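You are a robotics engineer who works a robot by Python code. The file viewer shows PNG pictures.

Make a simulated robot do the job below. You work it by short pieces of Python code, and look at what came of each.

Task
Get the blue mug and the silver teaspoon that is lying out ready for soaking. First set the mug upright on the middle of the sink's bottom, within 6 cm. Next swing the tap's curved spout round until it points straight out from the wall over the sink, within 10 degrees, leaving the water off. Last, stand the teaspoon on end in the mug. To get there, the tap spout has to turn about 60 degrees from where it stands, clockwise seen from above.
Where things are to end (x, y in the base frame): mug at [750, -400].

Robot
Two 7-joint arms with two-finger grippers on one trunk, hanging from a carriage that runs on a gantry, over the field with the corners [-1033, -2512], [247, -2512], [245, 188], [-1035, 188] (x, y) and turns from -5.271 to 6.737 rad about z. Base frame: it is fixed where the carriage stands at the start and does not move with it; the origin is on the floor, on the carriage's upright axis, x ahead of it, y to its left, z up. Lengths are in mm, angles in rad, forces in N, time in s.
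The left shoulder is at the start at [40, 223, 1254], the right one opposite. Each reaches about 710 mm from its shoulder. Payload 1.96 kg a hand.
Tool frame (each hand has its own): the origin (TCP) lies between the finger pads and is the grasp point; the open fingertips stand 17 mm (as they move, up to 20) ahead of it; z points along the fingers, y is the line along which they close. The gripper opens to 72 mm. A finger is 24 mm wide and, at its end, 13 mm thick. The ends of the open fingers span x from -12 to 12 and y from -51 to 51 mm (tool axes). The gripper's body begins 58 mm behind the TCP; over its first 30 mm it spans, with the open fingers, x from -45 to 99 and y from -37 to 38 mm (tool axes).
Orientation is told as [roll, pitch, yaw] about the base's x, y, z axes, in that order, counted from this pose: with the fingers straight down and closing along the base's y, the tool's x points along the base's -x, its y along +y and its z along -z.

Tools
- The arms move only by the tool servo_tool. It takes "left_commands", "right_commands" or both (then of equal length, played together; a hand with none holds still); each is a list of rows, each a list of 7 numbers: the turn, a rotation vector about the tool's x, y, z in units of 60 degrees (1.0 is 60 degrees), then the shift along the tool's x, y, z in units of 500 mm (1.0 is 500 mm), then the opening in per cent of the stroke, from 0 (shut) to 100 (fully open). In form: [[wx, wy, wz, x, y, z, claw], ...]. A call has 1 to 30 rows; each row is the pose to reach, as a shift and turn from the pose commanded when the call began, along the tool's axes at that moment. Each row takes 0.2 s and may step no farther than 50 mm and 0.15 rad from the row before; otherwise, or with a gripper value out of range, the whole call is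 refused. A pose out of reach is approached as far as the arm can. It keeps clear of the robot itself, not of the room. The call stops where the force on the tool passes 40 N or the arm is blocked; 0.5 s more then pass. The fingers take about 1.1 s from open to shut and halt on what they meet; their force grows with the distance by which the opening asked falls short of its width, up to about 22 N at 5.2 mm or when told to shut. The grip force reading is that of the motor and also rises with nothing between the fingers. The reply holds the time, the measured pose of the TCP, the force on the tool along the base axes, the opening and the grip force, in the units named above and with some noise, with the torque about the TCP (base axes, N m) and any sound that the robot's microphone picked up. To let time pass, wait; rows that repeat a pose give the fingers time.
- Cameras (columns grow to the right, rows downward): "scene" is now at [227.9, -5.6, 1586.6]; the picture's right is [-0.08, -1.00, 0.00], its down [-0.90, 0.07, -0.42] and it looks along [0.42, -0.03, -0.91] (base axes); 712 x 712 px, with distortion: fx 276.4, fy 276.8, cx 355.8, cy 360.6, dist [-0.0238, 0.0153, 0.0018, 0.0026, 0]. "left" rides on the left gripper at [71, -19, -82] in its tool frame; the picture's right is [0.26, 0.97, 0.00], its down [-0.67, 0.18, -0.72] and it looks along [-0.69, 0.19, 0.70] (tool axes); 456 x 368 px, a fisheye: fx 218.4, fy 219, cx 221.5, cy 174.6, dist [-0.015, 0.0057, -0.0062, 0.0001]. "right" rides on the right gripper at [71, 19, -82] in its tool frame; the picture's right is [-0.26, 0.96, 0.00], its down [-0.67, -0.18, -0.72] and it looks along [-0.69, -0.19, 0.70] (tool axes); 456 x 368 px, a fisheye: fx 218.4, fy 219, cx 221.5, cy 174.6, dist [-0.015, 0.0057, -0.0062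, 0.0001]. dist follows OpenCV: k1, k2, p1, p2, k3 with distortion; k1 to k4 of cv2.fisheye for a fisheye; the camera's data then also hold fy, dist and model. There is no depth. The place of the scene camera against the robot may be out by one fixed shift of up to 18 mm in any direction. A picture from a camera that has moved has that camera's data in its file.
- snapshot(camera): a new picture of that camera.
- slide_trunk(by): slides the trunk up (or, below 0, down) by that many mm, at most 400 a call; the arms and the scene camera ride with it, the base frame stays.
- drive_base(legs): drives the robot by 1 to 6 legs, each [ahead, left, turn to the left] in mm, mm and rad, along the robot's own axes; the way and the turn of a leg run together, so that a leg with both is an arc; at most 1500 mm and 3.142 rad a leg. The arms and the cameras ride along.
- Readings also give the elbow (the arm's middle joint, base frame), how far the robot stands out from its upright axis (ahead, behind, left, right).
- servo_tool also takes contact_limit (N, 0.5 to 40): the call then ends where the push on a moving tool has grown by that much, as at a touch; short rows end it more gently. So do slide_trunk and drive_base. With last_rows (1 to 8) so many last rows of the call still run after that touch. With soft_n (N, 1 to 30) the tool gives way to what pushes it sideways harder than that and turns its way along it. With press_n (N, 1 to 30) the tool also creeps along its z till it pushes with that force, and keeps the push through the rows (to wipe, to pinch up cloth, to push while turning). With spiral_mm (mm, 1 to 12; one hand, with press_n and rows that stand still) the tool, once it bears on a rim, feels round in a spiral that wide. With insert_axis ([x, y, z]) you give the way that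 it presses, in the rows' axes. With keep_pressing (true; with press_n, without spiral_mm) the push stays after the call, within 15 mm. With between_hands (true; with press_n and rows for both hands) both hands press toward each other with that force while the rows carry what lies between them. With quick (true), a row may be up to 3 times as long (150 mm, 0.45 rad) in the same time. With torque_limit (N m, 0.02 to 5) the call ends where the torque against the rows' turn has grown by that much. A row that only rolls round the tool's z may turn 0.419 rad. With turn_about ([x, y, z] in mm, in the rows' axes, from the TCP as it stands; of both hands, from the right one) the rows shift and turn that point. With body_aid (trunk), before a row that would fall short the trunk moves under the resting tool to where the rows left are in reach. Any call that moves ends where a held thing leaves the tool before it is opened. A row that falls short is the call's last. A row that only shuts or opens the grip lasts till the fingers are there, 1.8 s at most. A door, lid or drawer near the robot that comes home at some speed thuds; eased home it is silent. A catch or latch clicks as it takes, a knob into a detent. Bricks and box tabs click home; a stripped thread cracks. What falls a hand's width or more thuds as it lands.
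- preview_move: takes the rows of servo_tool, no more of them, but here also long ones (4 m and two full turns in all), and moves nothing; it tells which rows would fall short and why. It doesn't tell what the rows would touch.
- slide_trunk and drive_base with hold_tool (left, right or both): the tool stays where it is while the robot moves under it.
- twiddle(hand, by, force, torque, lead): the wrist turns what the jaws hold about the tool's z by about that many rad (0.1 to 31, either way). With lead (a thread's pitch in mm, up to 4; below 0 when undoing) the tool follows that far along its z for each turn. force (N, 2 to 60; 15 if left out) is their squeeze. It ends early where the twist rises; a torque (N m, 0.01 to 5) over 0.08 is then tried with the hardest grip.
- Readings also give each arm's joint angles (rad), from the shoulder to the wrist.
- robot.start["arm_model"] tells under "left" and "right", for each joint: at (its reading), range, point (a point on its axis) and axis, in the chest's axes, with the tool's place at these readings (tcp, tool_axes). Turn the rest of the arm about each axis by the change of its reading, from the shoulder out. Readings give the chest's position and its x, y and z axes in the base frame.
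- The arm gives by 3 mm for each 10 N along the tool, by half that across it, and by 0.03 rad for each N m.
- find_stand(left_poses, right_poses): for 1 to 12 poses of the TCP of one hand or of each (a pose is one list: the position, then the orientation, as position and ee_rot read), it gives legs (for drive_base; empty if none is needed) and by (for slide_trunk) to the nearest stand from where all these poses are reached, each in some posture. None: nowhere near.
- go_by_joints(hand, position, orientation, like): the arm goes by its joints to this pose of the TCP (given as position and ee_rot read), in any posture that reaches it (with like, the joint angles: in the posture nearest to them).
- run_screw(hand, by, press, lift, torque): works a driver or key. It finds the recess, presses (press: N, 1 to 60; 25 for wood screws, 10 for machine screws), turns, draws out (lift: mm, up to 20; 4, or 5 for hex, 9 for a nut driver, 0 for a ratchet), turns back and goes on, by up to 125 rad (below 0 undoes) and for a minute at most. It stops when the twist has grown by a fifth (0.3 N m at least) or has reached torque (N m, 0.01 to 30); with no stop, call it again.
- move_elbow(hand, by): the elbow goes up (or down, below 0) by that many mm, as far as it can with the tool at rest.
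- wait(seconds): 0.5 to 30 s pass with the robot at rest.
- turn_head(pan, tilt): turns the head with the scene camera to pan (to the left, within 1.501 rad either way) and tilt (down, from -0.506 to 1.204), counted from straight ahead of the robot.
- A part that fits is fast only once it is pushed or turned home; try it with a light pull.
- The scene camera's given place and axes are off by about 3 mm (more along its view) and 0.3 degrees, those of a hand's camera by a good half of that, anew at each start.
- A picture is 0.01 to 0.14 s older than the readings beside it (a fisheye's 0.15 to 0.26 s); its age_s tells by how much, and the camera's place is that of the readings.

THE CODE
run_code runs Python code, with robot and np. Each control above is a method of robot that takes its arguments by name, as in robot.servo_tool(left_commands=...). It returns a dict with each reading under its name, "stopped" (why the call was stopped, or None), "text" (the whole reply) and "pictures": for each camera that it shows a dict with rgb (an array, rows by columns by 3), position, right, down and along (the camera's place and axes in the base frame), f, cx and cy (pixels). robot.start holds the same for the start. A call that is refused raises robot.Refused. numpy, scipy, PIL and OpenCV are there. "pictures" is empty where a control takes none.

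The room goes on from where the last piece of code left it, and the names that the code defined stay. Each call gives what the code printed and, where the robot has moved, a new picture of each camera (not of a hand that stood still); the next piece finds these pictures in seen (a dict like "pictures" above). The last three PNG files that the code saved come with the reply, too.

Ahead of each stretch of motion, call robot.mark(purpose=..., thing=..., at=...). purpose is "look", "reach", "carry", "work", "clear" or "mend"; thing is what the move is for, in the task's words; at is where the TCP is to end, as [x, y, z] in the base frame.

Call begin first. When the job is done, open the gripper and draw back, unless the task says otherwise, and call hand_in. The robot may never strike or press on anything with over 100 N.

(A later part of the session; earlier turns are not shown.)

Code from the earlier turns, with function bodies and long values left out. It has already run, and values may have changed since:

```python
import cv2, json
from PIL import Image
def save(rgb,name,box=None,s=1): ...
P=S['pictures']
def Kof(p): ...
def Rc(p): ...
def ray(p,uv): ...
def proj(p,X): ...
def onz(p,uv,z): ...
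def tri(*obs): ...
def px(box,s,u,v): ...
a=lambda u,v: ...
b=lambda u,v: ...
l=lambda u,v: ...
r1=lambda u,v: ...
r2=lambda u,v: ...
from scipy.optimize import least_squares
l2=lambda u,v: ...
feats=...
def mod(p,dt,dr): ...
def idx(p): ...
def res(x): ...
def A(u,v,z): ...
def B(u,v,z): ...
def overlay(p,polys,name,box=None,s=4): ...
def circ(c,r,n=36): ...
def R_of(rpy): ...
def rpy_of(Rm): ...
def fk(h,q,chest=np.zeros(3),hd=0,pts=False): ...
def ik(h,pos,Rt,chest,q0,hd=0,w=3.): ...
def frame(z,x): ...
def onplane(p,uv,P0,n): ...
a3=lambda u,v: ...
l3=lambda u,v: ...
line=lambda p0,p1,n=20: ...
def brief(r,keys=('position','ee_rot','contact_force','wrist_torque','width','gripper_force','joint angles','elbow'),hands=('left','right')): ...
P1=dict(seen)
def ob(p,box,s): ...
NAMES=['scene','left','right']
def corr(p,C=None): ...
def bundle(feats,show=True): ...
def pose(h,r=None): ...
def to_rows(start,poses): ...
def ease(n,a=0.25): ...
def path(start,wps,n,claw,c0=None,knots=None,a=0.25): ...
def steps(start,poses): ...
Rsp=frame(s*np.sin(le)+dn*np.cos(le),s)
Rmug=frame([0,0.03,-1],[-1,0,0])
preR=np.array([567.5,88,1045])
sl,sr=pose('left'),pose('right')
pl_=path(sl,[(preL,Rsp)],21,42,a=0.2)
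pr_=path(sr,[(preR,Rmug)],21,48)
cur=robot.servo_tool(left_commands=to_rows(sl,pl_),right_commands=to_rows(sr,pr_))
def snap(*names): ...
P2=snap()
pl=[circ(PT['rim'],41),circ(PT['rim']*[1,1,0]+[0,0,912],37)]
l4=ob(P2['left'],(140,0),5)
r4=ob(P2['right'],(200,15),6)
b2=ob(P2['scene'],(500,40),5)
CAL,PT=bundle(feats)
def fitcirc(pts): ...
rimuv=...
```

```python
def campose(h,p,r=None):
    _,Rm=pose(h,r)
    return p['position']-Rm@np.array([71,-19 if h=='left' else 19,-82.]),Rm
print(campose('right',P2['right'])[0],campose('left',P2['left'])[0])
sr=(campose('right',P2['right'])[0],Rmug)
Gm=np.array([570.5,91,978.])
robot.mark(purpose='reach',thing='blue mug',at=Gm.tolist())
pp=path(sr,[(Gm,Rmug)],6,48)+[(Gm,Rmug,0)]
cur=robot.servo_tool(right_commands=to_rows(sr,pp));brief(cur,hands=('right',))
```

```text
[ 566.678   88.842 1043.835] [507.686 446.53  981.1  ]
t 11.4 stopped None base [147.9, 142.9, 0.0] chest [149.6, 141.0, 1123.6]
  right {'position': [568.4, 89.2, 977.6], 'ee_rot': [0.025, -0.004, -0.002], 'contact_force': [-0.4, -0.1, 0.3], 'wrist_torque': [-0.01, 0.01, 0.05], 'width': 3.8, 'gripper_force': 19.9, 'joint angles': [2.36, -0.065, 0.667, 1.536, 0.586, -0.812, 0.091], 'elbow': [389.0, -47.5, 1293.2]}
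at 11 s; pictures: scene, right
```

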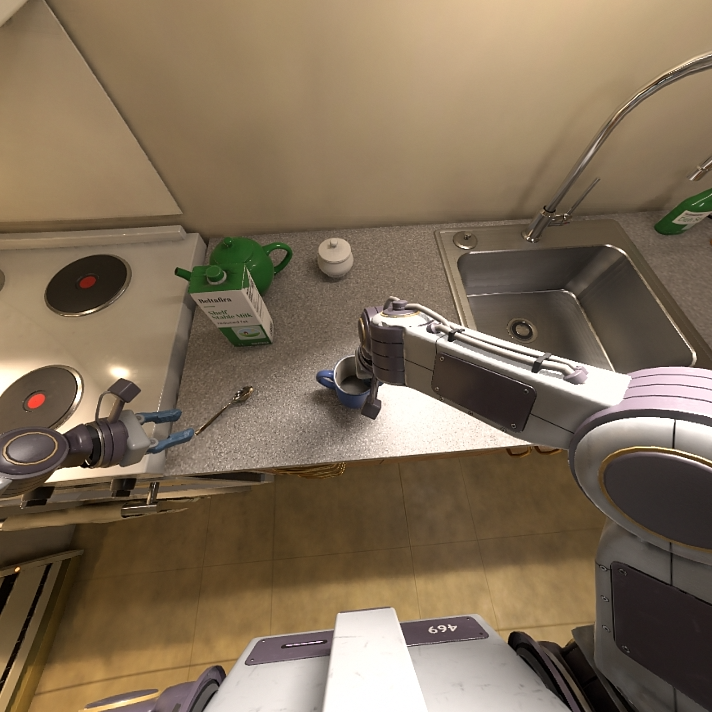

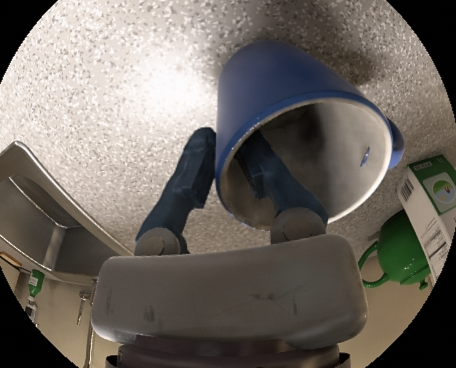

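```python
Pm0=dict(seen);Pm0['right']['name']='right';cur_m0=cur
sl=(campose('left',P2['left'])[0],Rsp)
s=(PT['spoontip']-PT['spoonend'])*[1,1,0];s/=np.linalg.norm(s)
Gs=PT['spoonend']+26*s;Gs[2]=927
robot.mark(purpose='reach',thing='silver teaspoon',at=Gs.tolist())
mid=Gs+[0,0,13]
cur=robot.servo_tool(left_commands=to_rows(sl,path(sl,[(mid,Rsp)],4,36)));brief(cur,hands=('left',))
if not cur['stopped']:
    st=(mid,Rsp)
    cur=robot.servo_tool(left_commands=to_rows(st,[(mid-[0,0,2*i],Rsp,36) for i in range(1,10)]),contact_limit=2.5);brief(cur,hands=('left',));print(cur['text'][:400])
```

```text
t 12.6 stopped None base [147.9, 142.9, 0.0] chest [149.6, 141.0, 1123.6]
  left {'position': [521.8, 428.0, 941.2], 'ee_rot': [-0.003, 0.611, 2.232], 'contact_force': [0.4, -0.4, -0.7], 'wrist_torque': [0.03, 0.01, 0.01], 'width': 25.4, 'gripper_force': 0.1, 'joint angles': [2.621, 0.431, -0.461, 2.108, -0.532, -0.3, 1.798], 'elbow': [325.2, 486.0, 1315.3]}
t 14.6 stopped stopped in row 7 (left hand): the force on the tool changed by as much as was asked; the commanded pose now lies on the row's line, as far along as the tool got base [147.9, 142.9, 0.0] chest [149.7, 141.0, 1123.5]
  left {'position': [523.8, 427.3, 929.8], 'ee_rot': [-0.002, 0.611, 2.233], 'contact_force': [0.5, 0.1, 1.1], 'wrist_torque': [0.01, -0.01, -0.03], 'width': 25.4, 'gripper_force': 0.0, 'joint angles': [2.583, 0.447, -0.449, 2.096, -0.532, -0.278, 1.784], 'elbow': [331.1, 487.0, 1306.7]}
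time: 14.6
left_position: [523.8, 427.3, 929.8]
left_ee_rot: [-0.002, 0.611, 2.233]
left_contact_force: [0.5, 0.1, 1.1]
left_wrist_torque: [0.01, -0.01, -0.03]
left_width: 25.4
left_gripper_force: 0.0
left_joint angles: [2.583, 0.447, -0.449, 2.096, -0.532, -0.278, 1.784]
left_elbow: [331.1, 487.0, 1306.7]
right_position: [568.5, 89.2, 977.6]
right_ee_rot: [0.025, -0.004, -0.002]
right_contact_for
at 15 s; pictures: scene, left
```

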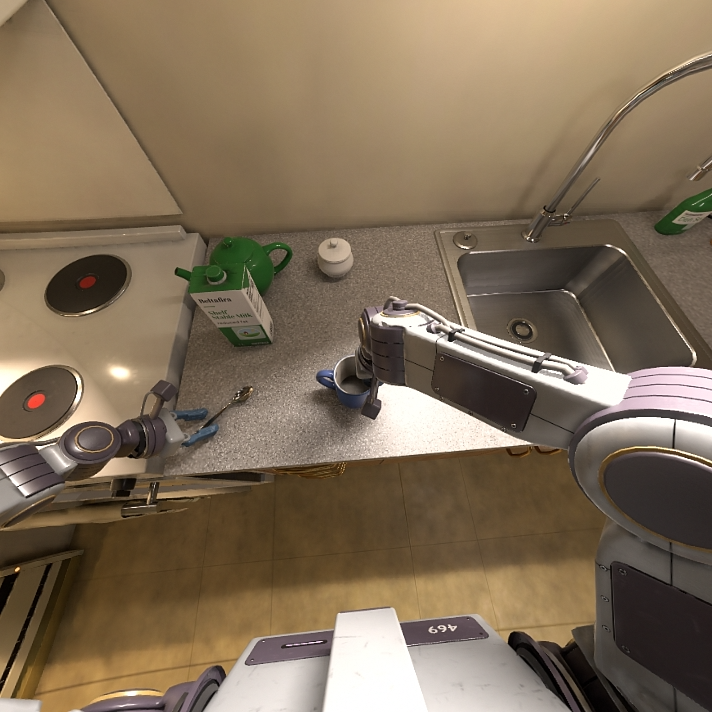

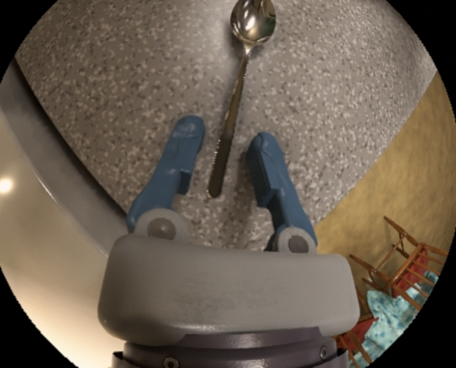

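```python
Ps0=dict(seen);Ps0['left']['name']='left'
print(tri((corr(P2['left']),l4(362,750)[1]),(corr(Ps0['left']),(213.5,196.5))))
cur=robot.servo_tool(left_commands=[[0,0,0,0,0,0,0]]);brief(cur,hands=('left',))
```

```text
(array([505.7, 447.4, 912. ]), [0.1, 0.1])
t 15.3 stopped None base [147.9, 142.9, 0.0] chest [149.7, 141.1, 1123.7]
  left {'position': [522.0, 427.6, 931.5], 'ee_rot': [-0.001, 0.611, 2.229], 'contact_force': [-0.3, 0.0, 2.8], 'wrist_torque': [-0.01, -0.02, -0.02], 'width': 0.1, 'gripper_force': 13.3, 'joint angles': [2.585, 0.447, -0.45, 2.098, -0.532, -0.279, 1.784], 'elbow': [331.1, 487.0, 1306.7]}
at 15 s; pictures: scene, left
```

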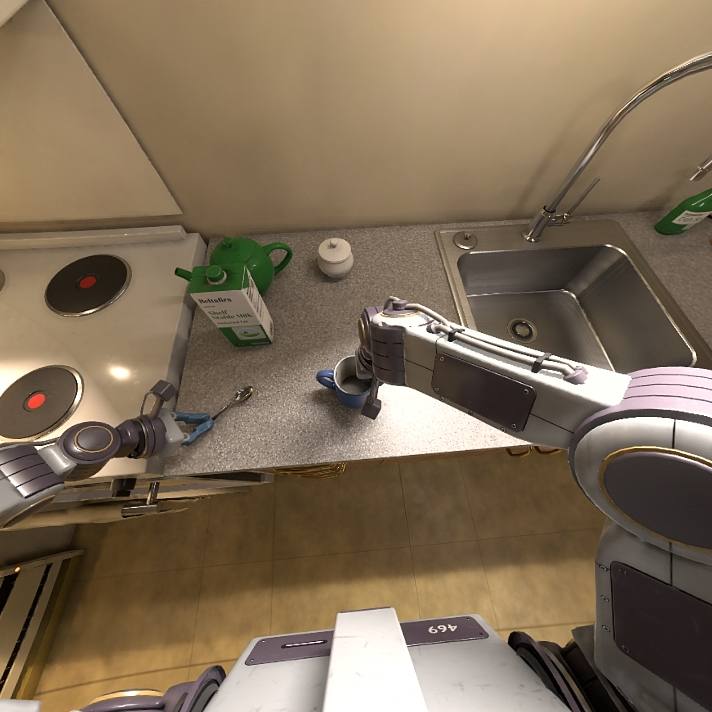

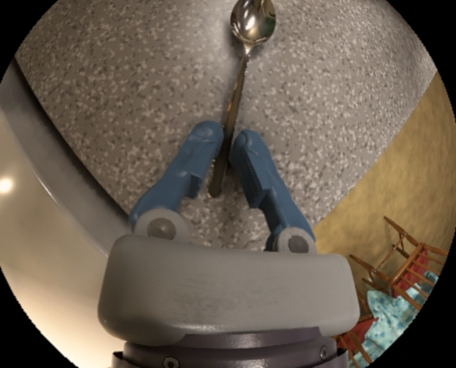

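```python
import time
time.sleep(0.6)
r=robot.snapshot(camera='left');print(r['text'][:600])
P3=snap('left','scene')
save(P3['left']['rgb'],'a.png',(150,80,310,240),6)
save(P3['scene']['rgb'],'b.png',(160,375,270,460),9)
```

```text
taken
at 15 s; pictures: a.png, b.png
```

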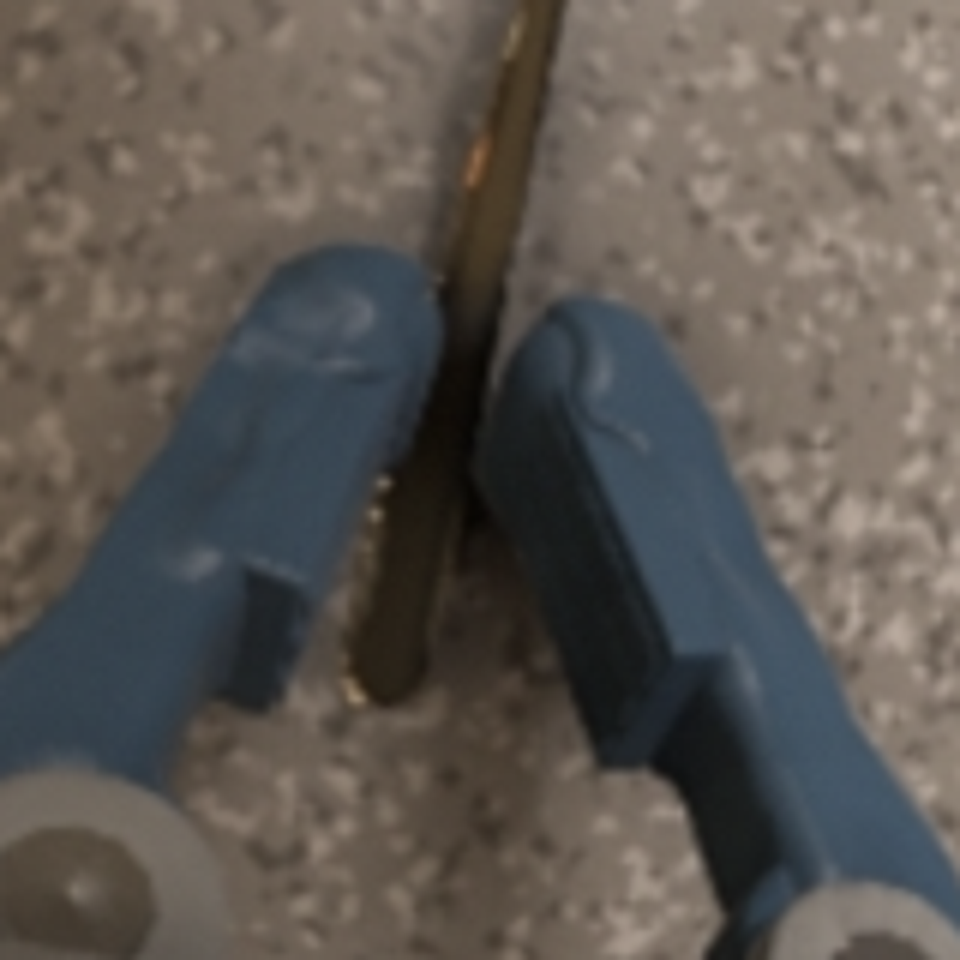

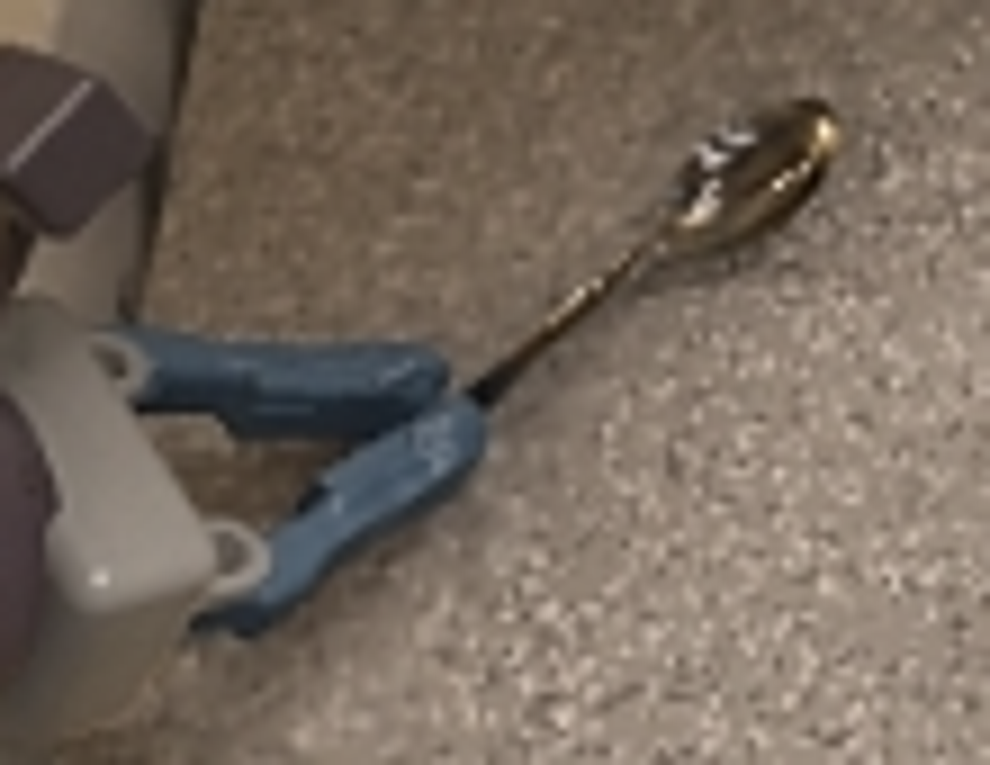

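```python
cur=robot.wait(seconds=0.5);brief(cur)
P3=snap('left','scene')
save(P3['left']['rgb'],'a.png',(150,80,310,240),6)
```

```text
t 15.8 stopped None base [147.9, 142.9, 0.0] chest [149.7, 141.1, 1123.6]
  left {'position': [522.0, 427.5, 931.3], 'ee_rot': [-0.001, 0.611, 2.229], 'contact_force': [-0.2, 0.6, 2.8], 'wrist_torque': [0.0, 0.01, 0.01], 'width': 0.1, 'gripper_force': 17.3, 'joint angles': [2.585, 0.447, -0.449, 2.096, -0.532, -0.279, 1.784], 'elbow': [331.1, 487.0, 1306.7]}
  right {'position': [568.5, 89.2, 977.6], 'ee_rot': [0.025, -0.004, -0.002], 'contact_force': [-0.7, 0.2, -0.5], 'wrist_torque': [-0.02, -0.04, 0.07], 'width': 3.8, 'gripper_force': 20.1, 'joint angles': [2.36, -0.065, 0.667, 1.536, 0.586, -0.812, 0.091], 'elbow': [389.0, -47.5, 1293.2]}
at 16 s; pictures: scene, a.png
```

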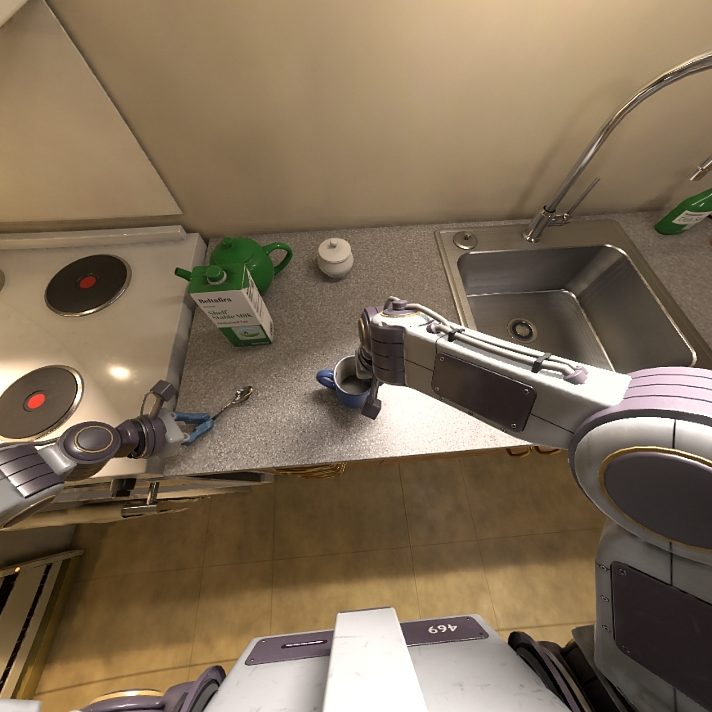

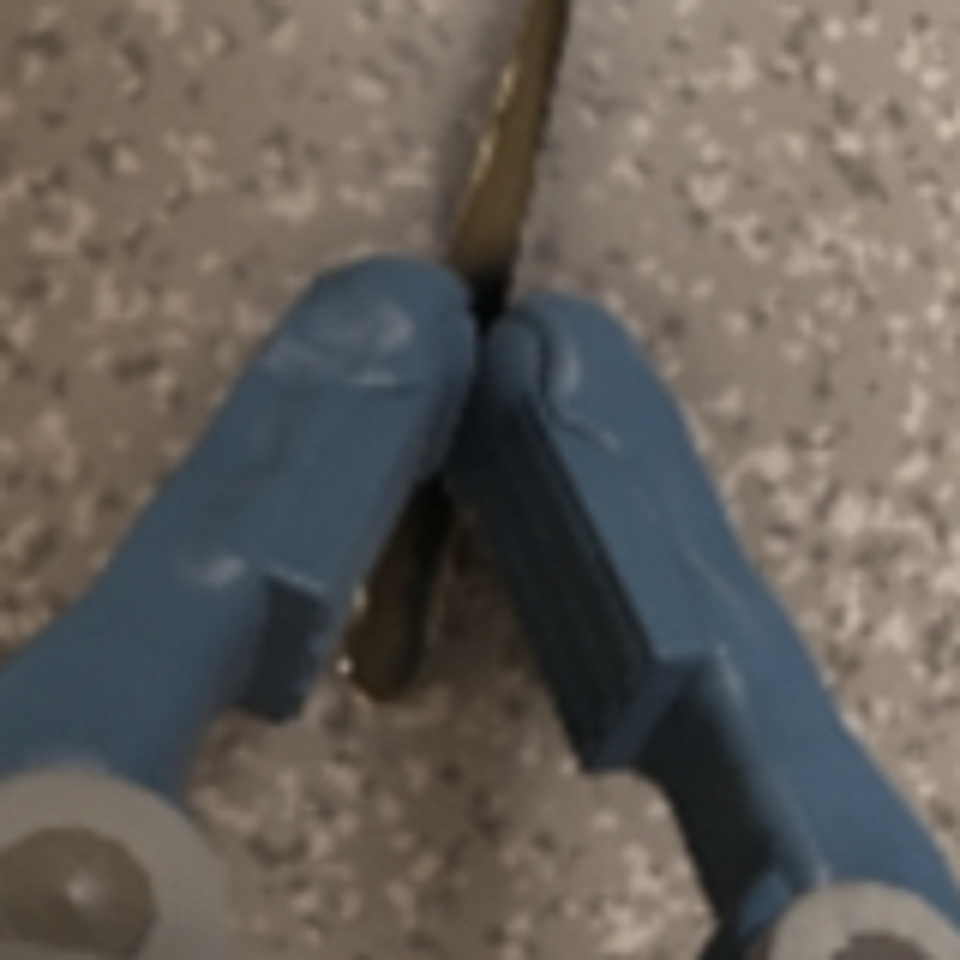

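```python
pL=corr(P3['left']);tp,tR=campose('left',P3['left']);print('tcp',tp)
l5=ob(P3['left'],(150,80),6)
for uv in [(481,330),(470,395),(445,465)]:
    X=onplane(pL,l5(*uv)[1],tp,tR[:,0]);print(uv,(tR.T@(X-tp)).round(1),X.round(1))
from scipy.ndimage import map_coordinates, gaussian_filter
nrm=np.cross([0,0,1],s);E=np.array([505.8,447.5,0])
def gray(p): return p['rgb'].astype(float)
# rectified strips: along the spoon (u) and across (v) on plane z=912
def strip(p,z=912):
    u=np.arange(-10,150,0.2);v=np.arange(-22,22,0.2);U,V=np.meshgrid(u,v)
    X=E+U[...,None]*s+V[...,None]*nrm+[0,0,z];uv=proj(corr(p),X.reshape(-1,3)).reshape(*U.shape,2).astype(np.float32)
    im=cv2.remap(p['rgb'].astype(np.uint8),uv[...,0],uv[...,1],cv2.INTER_CUBIC)
    im=np.ascontiguousarray(im);im[110,::4]=[255,0,0]
    for k in range(0,150,10): im[105:116,int((k+10)*5)]=[255,0,0]
    c=corr(p)['position']-E;print(p['name'],'cam u,v,h',(c@s).round(),(c@nrm).round(),(c[2]-z).round())
    return im
Image.fromarray(np.vstack([strip(p) for p in (P2['left'],P1['left'],P1['scene'],P2['scene'],P['scene'],P['left'])])).resize((1200,1980)).save('a.png')
```

```text
tcp [523.244 427.31  929.989]
(481, 330) [-0.   3.  21.1] [528.3 415.9 912.7]
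(470, 395) [-0.   1.6 10.4] [525.6 421.6 921.5]
(445, 465) [-0.  -0.8  0. ] [523.9 427.8 930. ]
left cam u,v,h 12.0 21.0 177.0
left cam u,v,h -131.0 -50.0 322.0
scene cam u,v,h 162.0 -287.0 549.0
scene cam u,v,h 162.0 -287.0 549.0
scene cam u,v,h 178.0 -493.0 679.0
left cam u,v,h -116.0 -255.0 452.0
at 16 s; pictures: a.png
```

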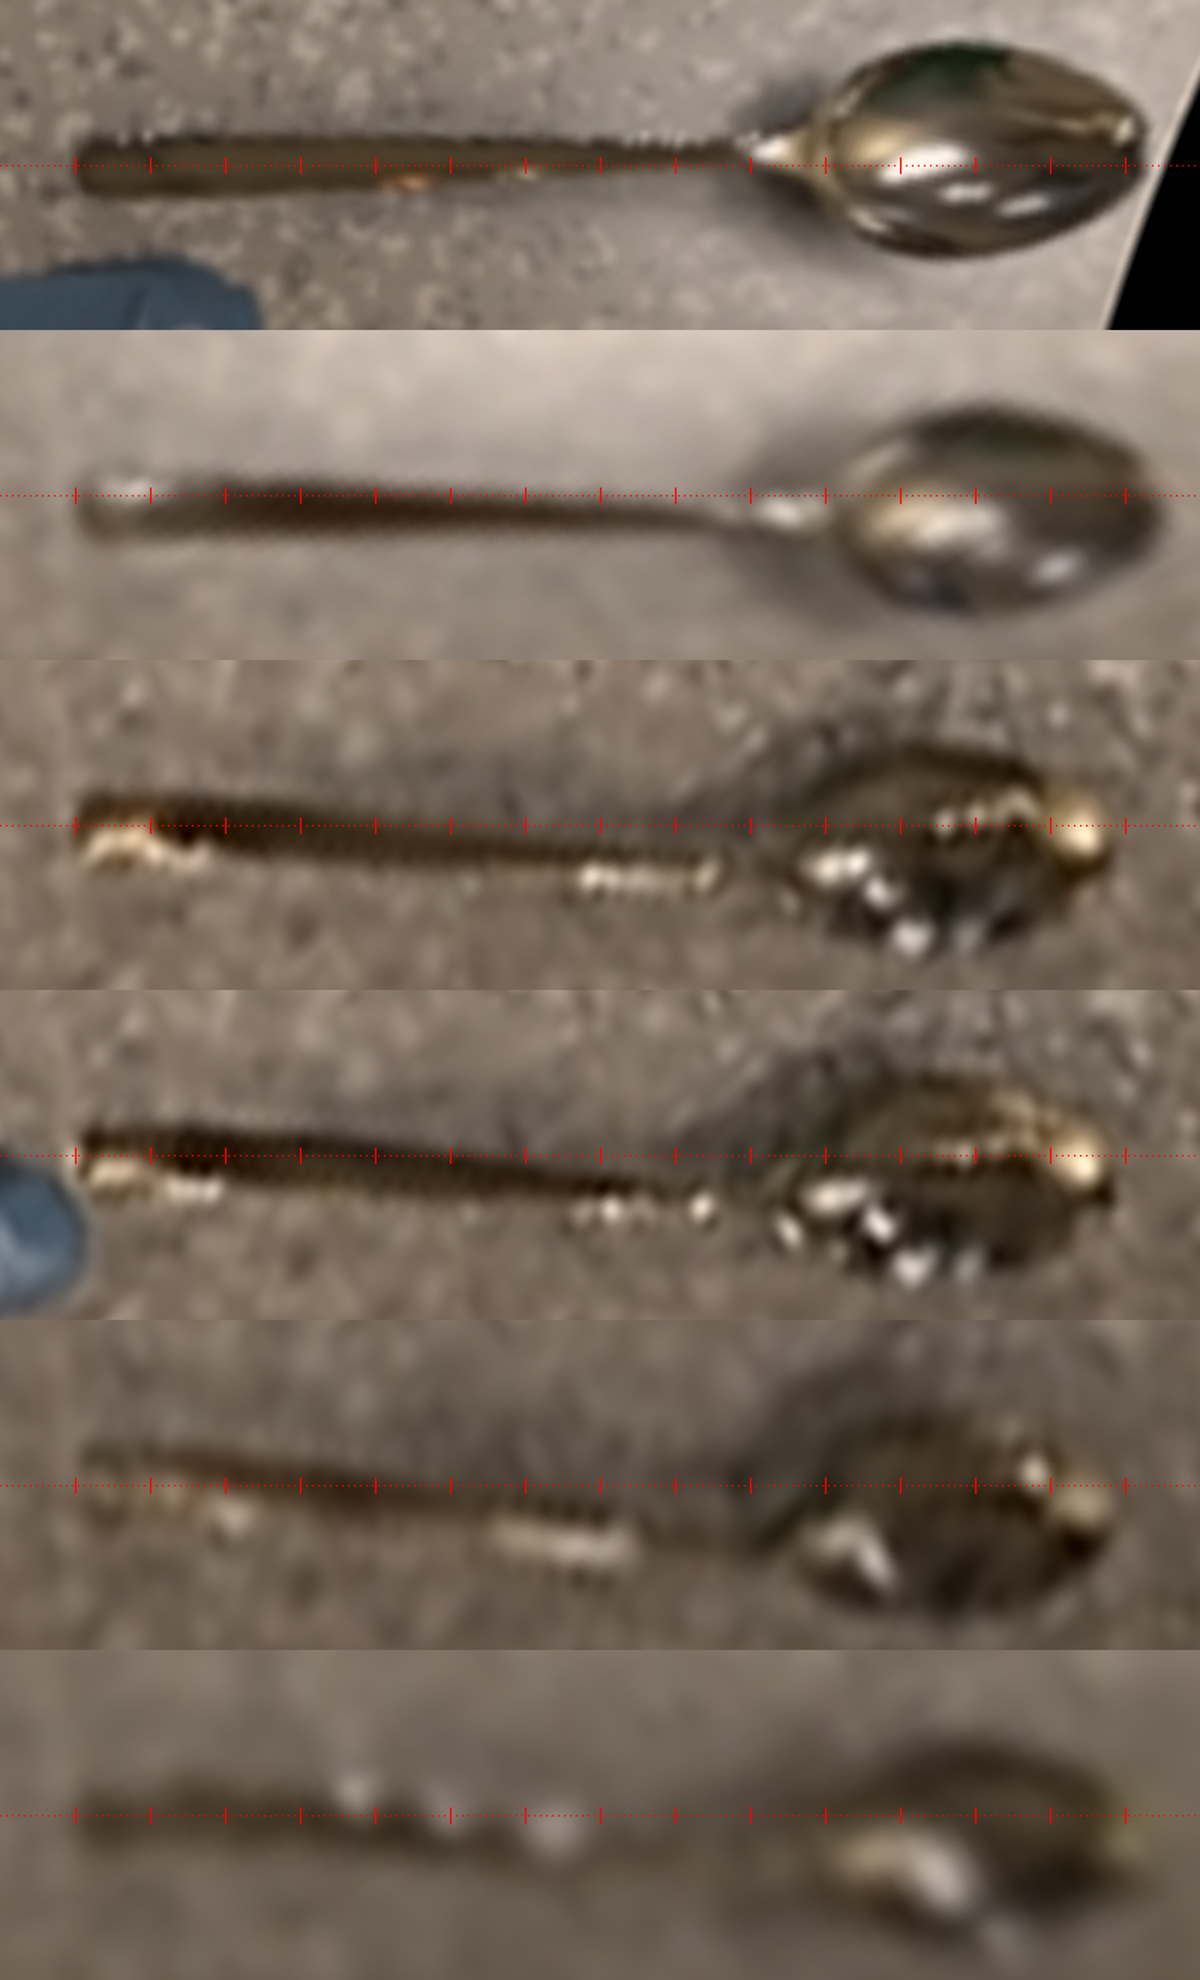

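```python
st=(tp,Rsp);G2=tp+25*s+[0,0,0.2]
robot.mark(purpose='mend',thing='silver teaspoon',at=G2.tolist())
pp=[(tp+[0,0,1.5],Rsp,28),(tp+[0,0,3]+1*s,Rsp,28),(tp+[0,0,4]+5*s,Rsp,28),(tp+[0,0,4]+15*s,Rsp,28),(tp+[0,0,2]+23*s,Rsp,28),(G2,Rsp,28),(G2,Rsp,28),(G2,Rsp,0),(G2,Rsp,0)]
cur=robot.servo_tool(left_commands=to_rows(st,pp));brief(cur,hands=('left',))
P4=snap('left','scene')
save(P4['left']['rgb'],'a.png',(150,30,310,240),5)
```

```text
t 18.5 stopped None base [147.9, 142.9, 0.0] chest [149.6, 141.0, 1123.6]
  left {'position': [536.6, 409.0, 930.3], 'ee_rot': [-0.002, 0.61, 2.233], 'contact_force': [0.4, -0.3, 0.6], 'wrist_torque': [-0.01, 0.0, 0.01], 'width': 6.9, 'gripper_force': 22.3, 'joint angles': [2.548, 0.412, -0.363, 2.075, -0.51, -0.246, 1.852], 'elbow': [341.4, 478.0, 1303.2]}
at 19 s; pictures: scene, left, a.png
```

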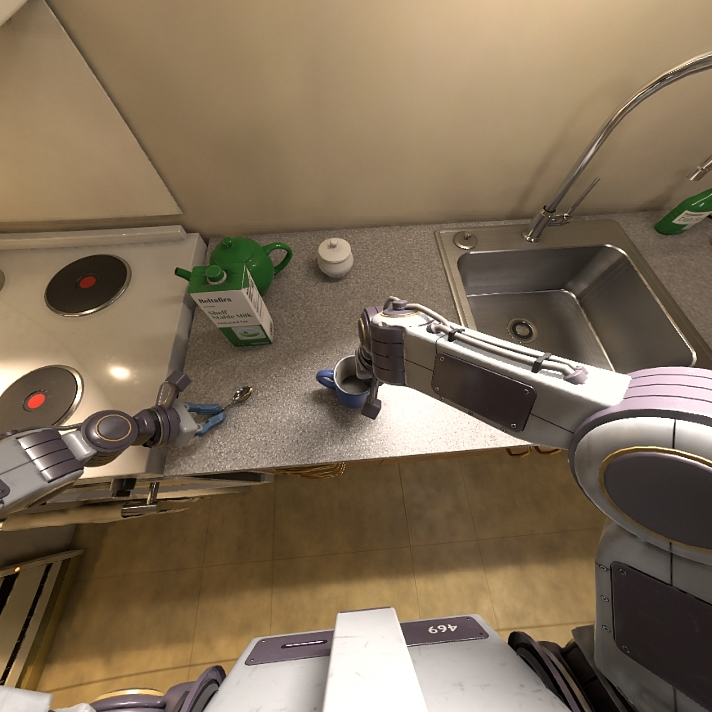

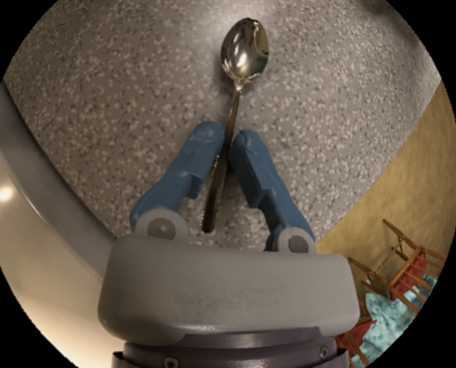

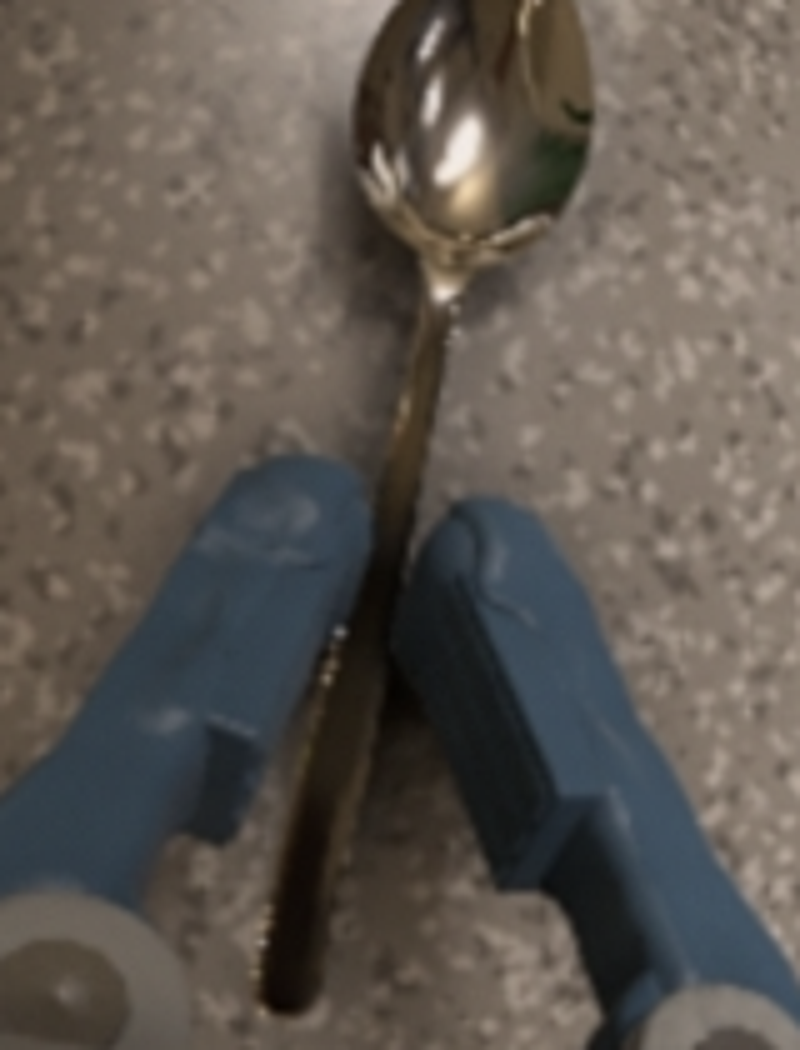

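```python
cur_s0=cur
sl=(G2,Rsp);sr=(Gm,Rmug)
upL=G2+[-5,0,85];upR=Gm+[0,0,60]
robot.mark(purpose='carry',thing='blue mug and silver teaspoon',at=upR.tolist())
cur=robot.servo_tool(left_commands=to_rows(sl,path(sl,[(upL,Rsp)],7,0,a=0.4)),right_commands=to_rows(sr,path(sr,[(upR,Rmug)],7,0,a=0.4)));brief(cur)
```

```text
t 20.4 stopped None base [147.9, 142.9, 0.0] chest [149.6, 141.0, 1123.5]
  left {'position': [532.1, 409.8, 1014.8], 'ee_rot': [-0.002, 0.61, 2.233], 'contact_force': [-0.3, 0.4, -0.2], 'wrist_torque': [0.0, 0.01, 0.02], 'width': 6.9, 'gripper_force': 21.1, 'joint angles': [2.843, 0.332, -0.415, 2.11, -0.492, -0.464, 1.981], 'elbow': [282.1, 459.3, 1349.4]}
  right {'position': [569.8, 89.5, 1037.6], 'ee_rot': [0.02, -0.003, -0.002], 'contact_force': [0.3, 0.2, -2.1], 'wrist_torque': [-0.12, 0.01, -0.01], 'width': 4.3, 'gripper_force': 20.4, 'joint angles': [2.485, -0.072, 0.67, 1.478, 0.614, -0.984, 0.059], 'elbow': [362.7, -46.9, 1316.7]}
at 20 s; pictures: scene, right, left
```

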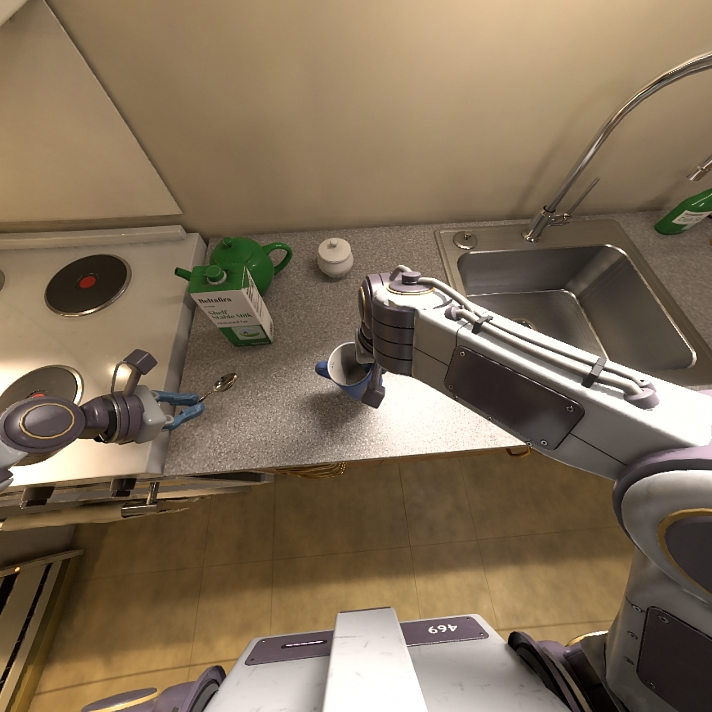

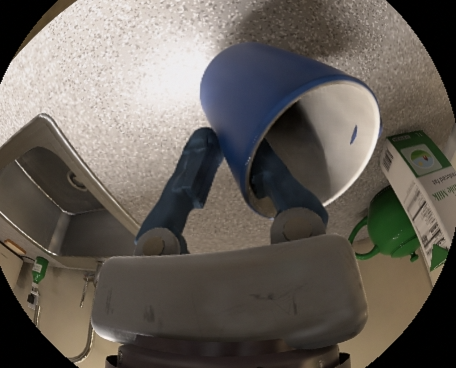

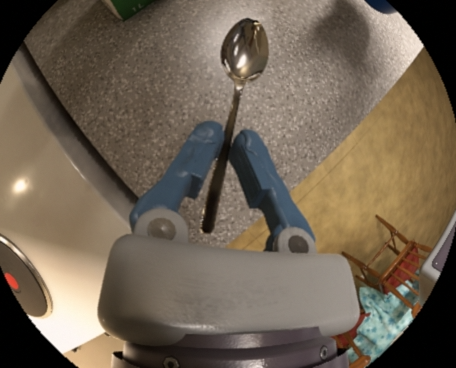

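```python
P5=snap()
save(P5['right']['rgb'],'a.png',(180,30,400,240),5)
save(P5['scene']['rgb'],'b.png',(305,325,395,415),10)
```

```text
at 20 s; pictures: a.png, b.png
```

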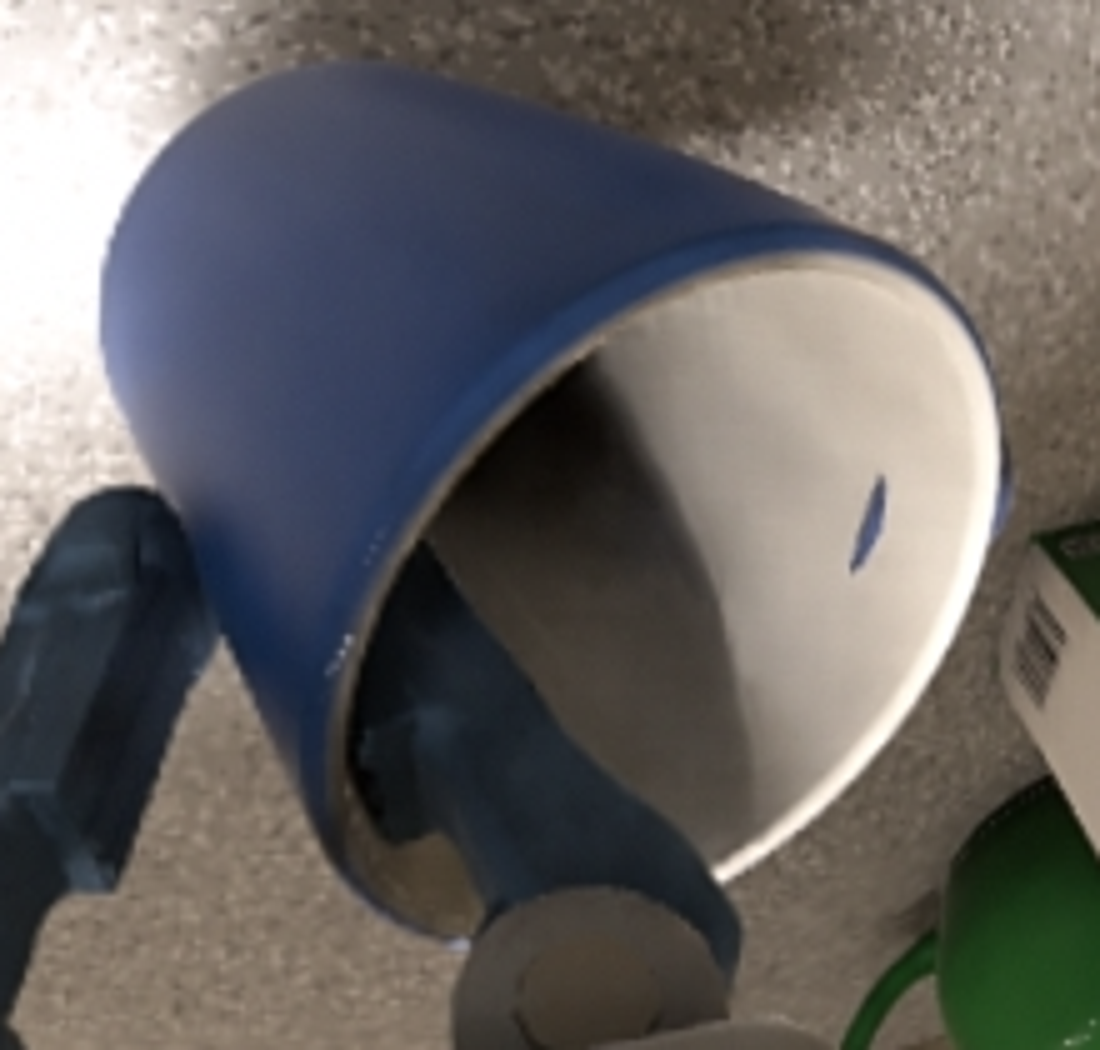

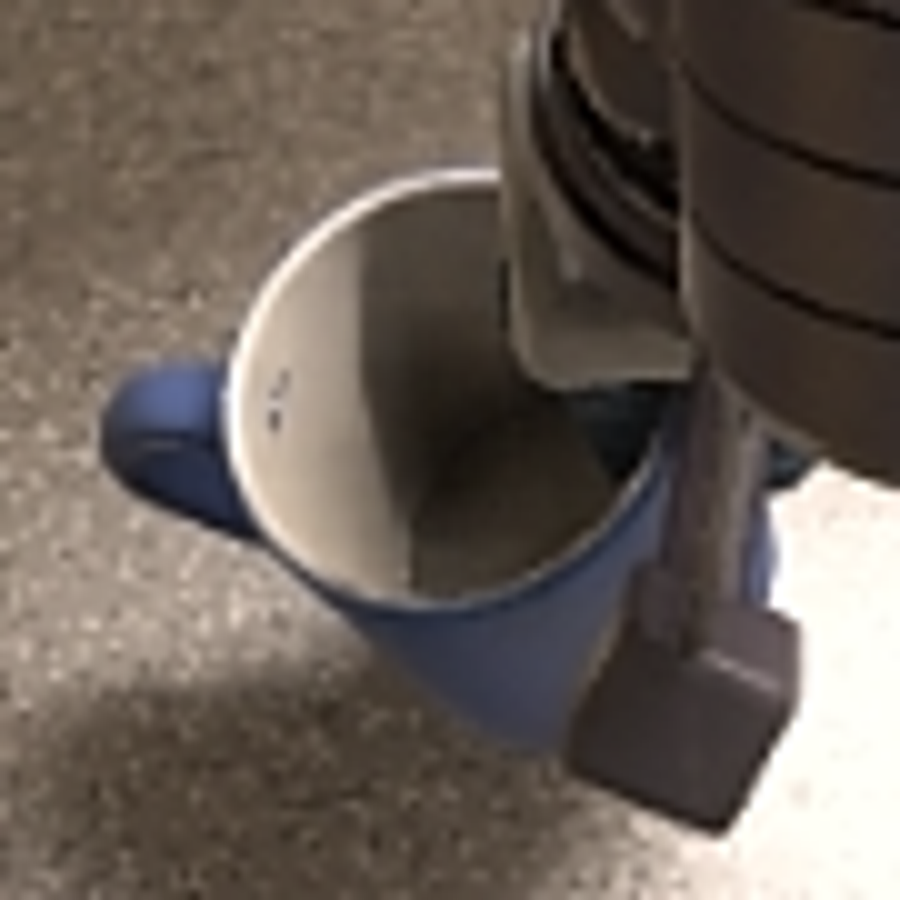

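```python
def axis_of(ab): 
    v=np.array([ab[0],ab[1],1.]);return v/np.linalg.norm(v)
def circ3(c,ax,r,n=48):
    F=frame(ax,[1,0,0]);return np.array(c)+circ([0,0,0],r,n)@F.T
def fitmug(rimobs,botobs,c0,rr=38.4,H=89,rb=37):
    def f(x):
        ax=axis_of(x[3:5]);o=[]
        for p,uv in rimobs: o.append(np.linalg.norm(onplane(corr(p),uv,x[:3],ax)-x[:3])-rr)
        cb=x[:3]-H*ax
        for p,uv in botobs: o.append(np.linalg.norm(onplane(corr(p),uv,cb,ax)-cb)-rb)
        return np.array(o)
    so=least_squares(f,np.r_[c0,0,0]);return so.x[:3],axis_of(so.x[3:5]),so.fun
r5=ob(P5['right'],(180,30),5)
rimo=[r5(*uv) for uv in [(340,760),(358,640),(415,525),(500,420),(600,335),(700,280),(810,258),(900,278),(970,360),(992,470),(968,590),(900,712),(810,815),(740,865),(400,915),(355,855)]]
boto=[r5(*uv) for uv in [(100,300),(115,225),(160,150),(230,92),(310,65),(380,63)]]
cM,aM,f_=fitmug(rimo,boto,[570,140,1045]);print(cM,aM,np.degrees(np.arccos(aM[2])),f_.round(1))
pl=[circ3(cM,aM,38.4),circ3(cM-89*aM,aM,37)]
overlay(corr(P5['right']),pl,'a.png',(180,30,400,240),4)
overlay(corr(P5['scene']),pl,'b.png',(305,325,395,415),8)
tpR,tRR=campose('right',P5['right'])
mug_c=tRR.T@(cM-tpR);mug_a=tRR.T@aM;print(tpR,mug_c,mug_a)
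```

```text
[ 569.171  136.426 1053.168] [0.018 0.281 0.96 ] 16.333427559312554 [-0.8  0.1  0.4  0.3  0.2  0.1 -0.3 -0.5 -1.3 -0.9 -0.   0.2  1.1  0.1
 -0.7 -1.  -0.2  0.2  0.5  0.6  0.4  0.4]
[ 568.912   89.701 1037.95 ] [ -0.211  47.02  -14.28 ] [-0.02   0.3   -0.954]
at 20 s; pictures: a.png, b.png
```

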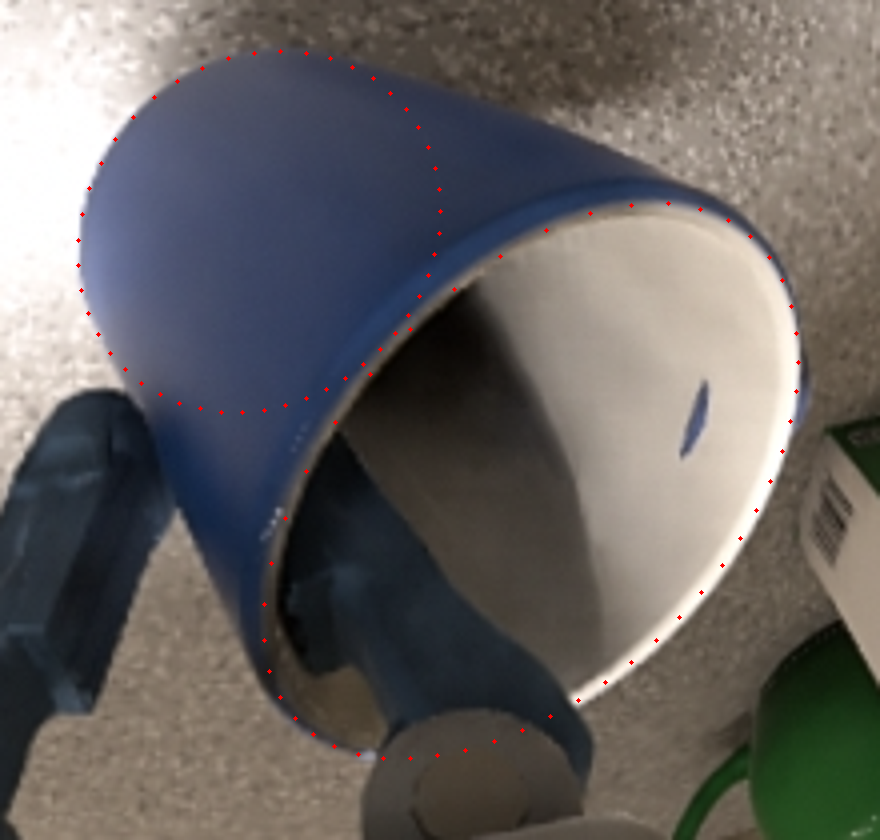

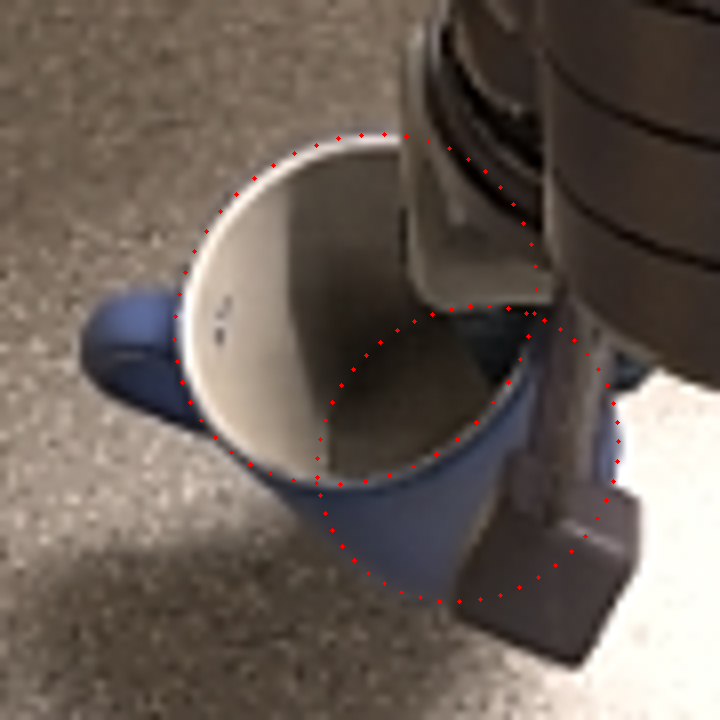

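```python
robot.mark(purpose='carry',thing='blue mug',at=[735,-440,800])
cur=robot.drive_base(legs=[[94,-490,0]]);brief(cur)
P6=snap()
```

```text
t 23.7 stopped None base [243.1, -349.6, 0.002] chest [241.6, -350.7, 1123.3]
  left {'position': [625.0, -81.4, 1014.6], 'ee_rot': [-0.002, 0.612, 2.233], 'contact_force': [0.1, 0.5, -0.3], 'wrist_torque': [-0.01, -0.02, 0.01], 'width': 6.9, 'gripper_force': 21.2, 'joint angles': [2.841, 0.332, -0.415, 2.108, -0.492, -0.466, 1.979], 'elbow': [374.2, -33.5, 1347.9]}
  right {'position': [663.4, -399.7, 1037.7], 'ee_rot': [0.02, -0.003, 0.0], 'contact_force': [0.3, 0.4, -3.4], 'wrist_torque': [-0.11, 0.01, -0.01], 'width': 4.3, 'gripper_force': 20.0, 'joint angles': [2.484, -0.072, 0.67, 1.478, 0.614, -0.984, 0.059], 'elbow': [459.4, -536.9, 1317.3]}
at 24 s; pictures: scene, right, left
```

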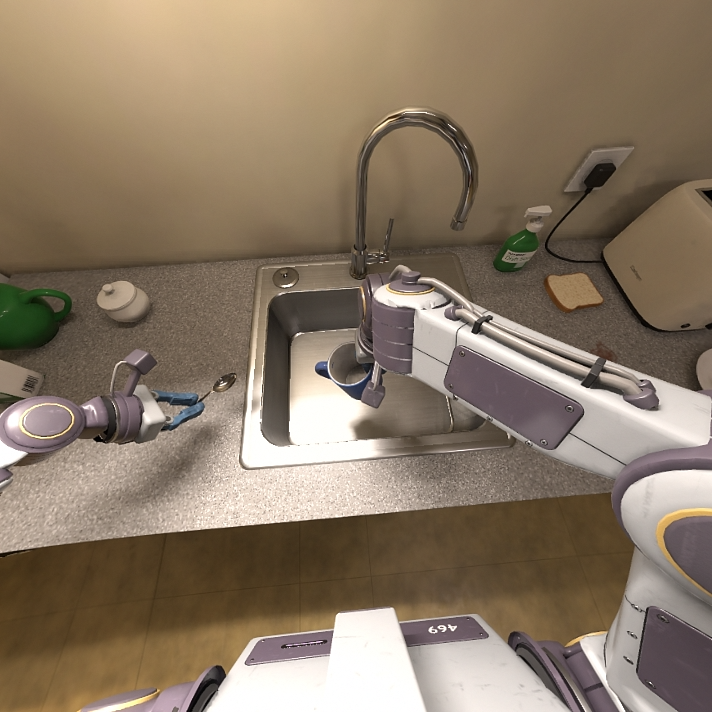

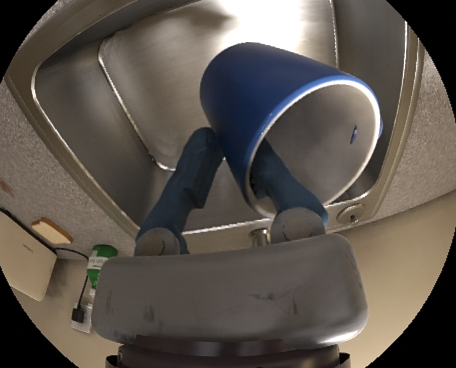

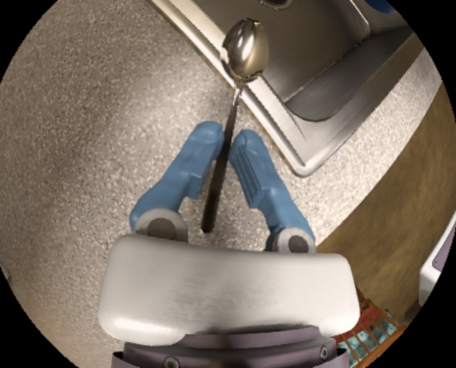

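```python
im1=Image.fromarray(P1['right']['rgb']).crop((125,100,175,150)).resize((600,600),Image.BICUBIC)
im2=Image.fromarray(P4['scene']['rgb']).crop((496,305,546,355)).resize((600,600),Image.BICUBIC)
Image.fromarray(np.hstack([np.array(im1),np.array(im2)])).save('a.png')
save(P6['scene']['rgb'],'b.png',(320,90,520,290),5)
```

```text
at 24 s; pictures: a.png, b.png
```

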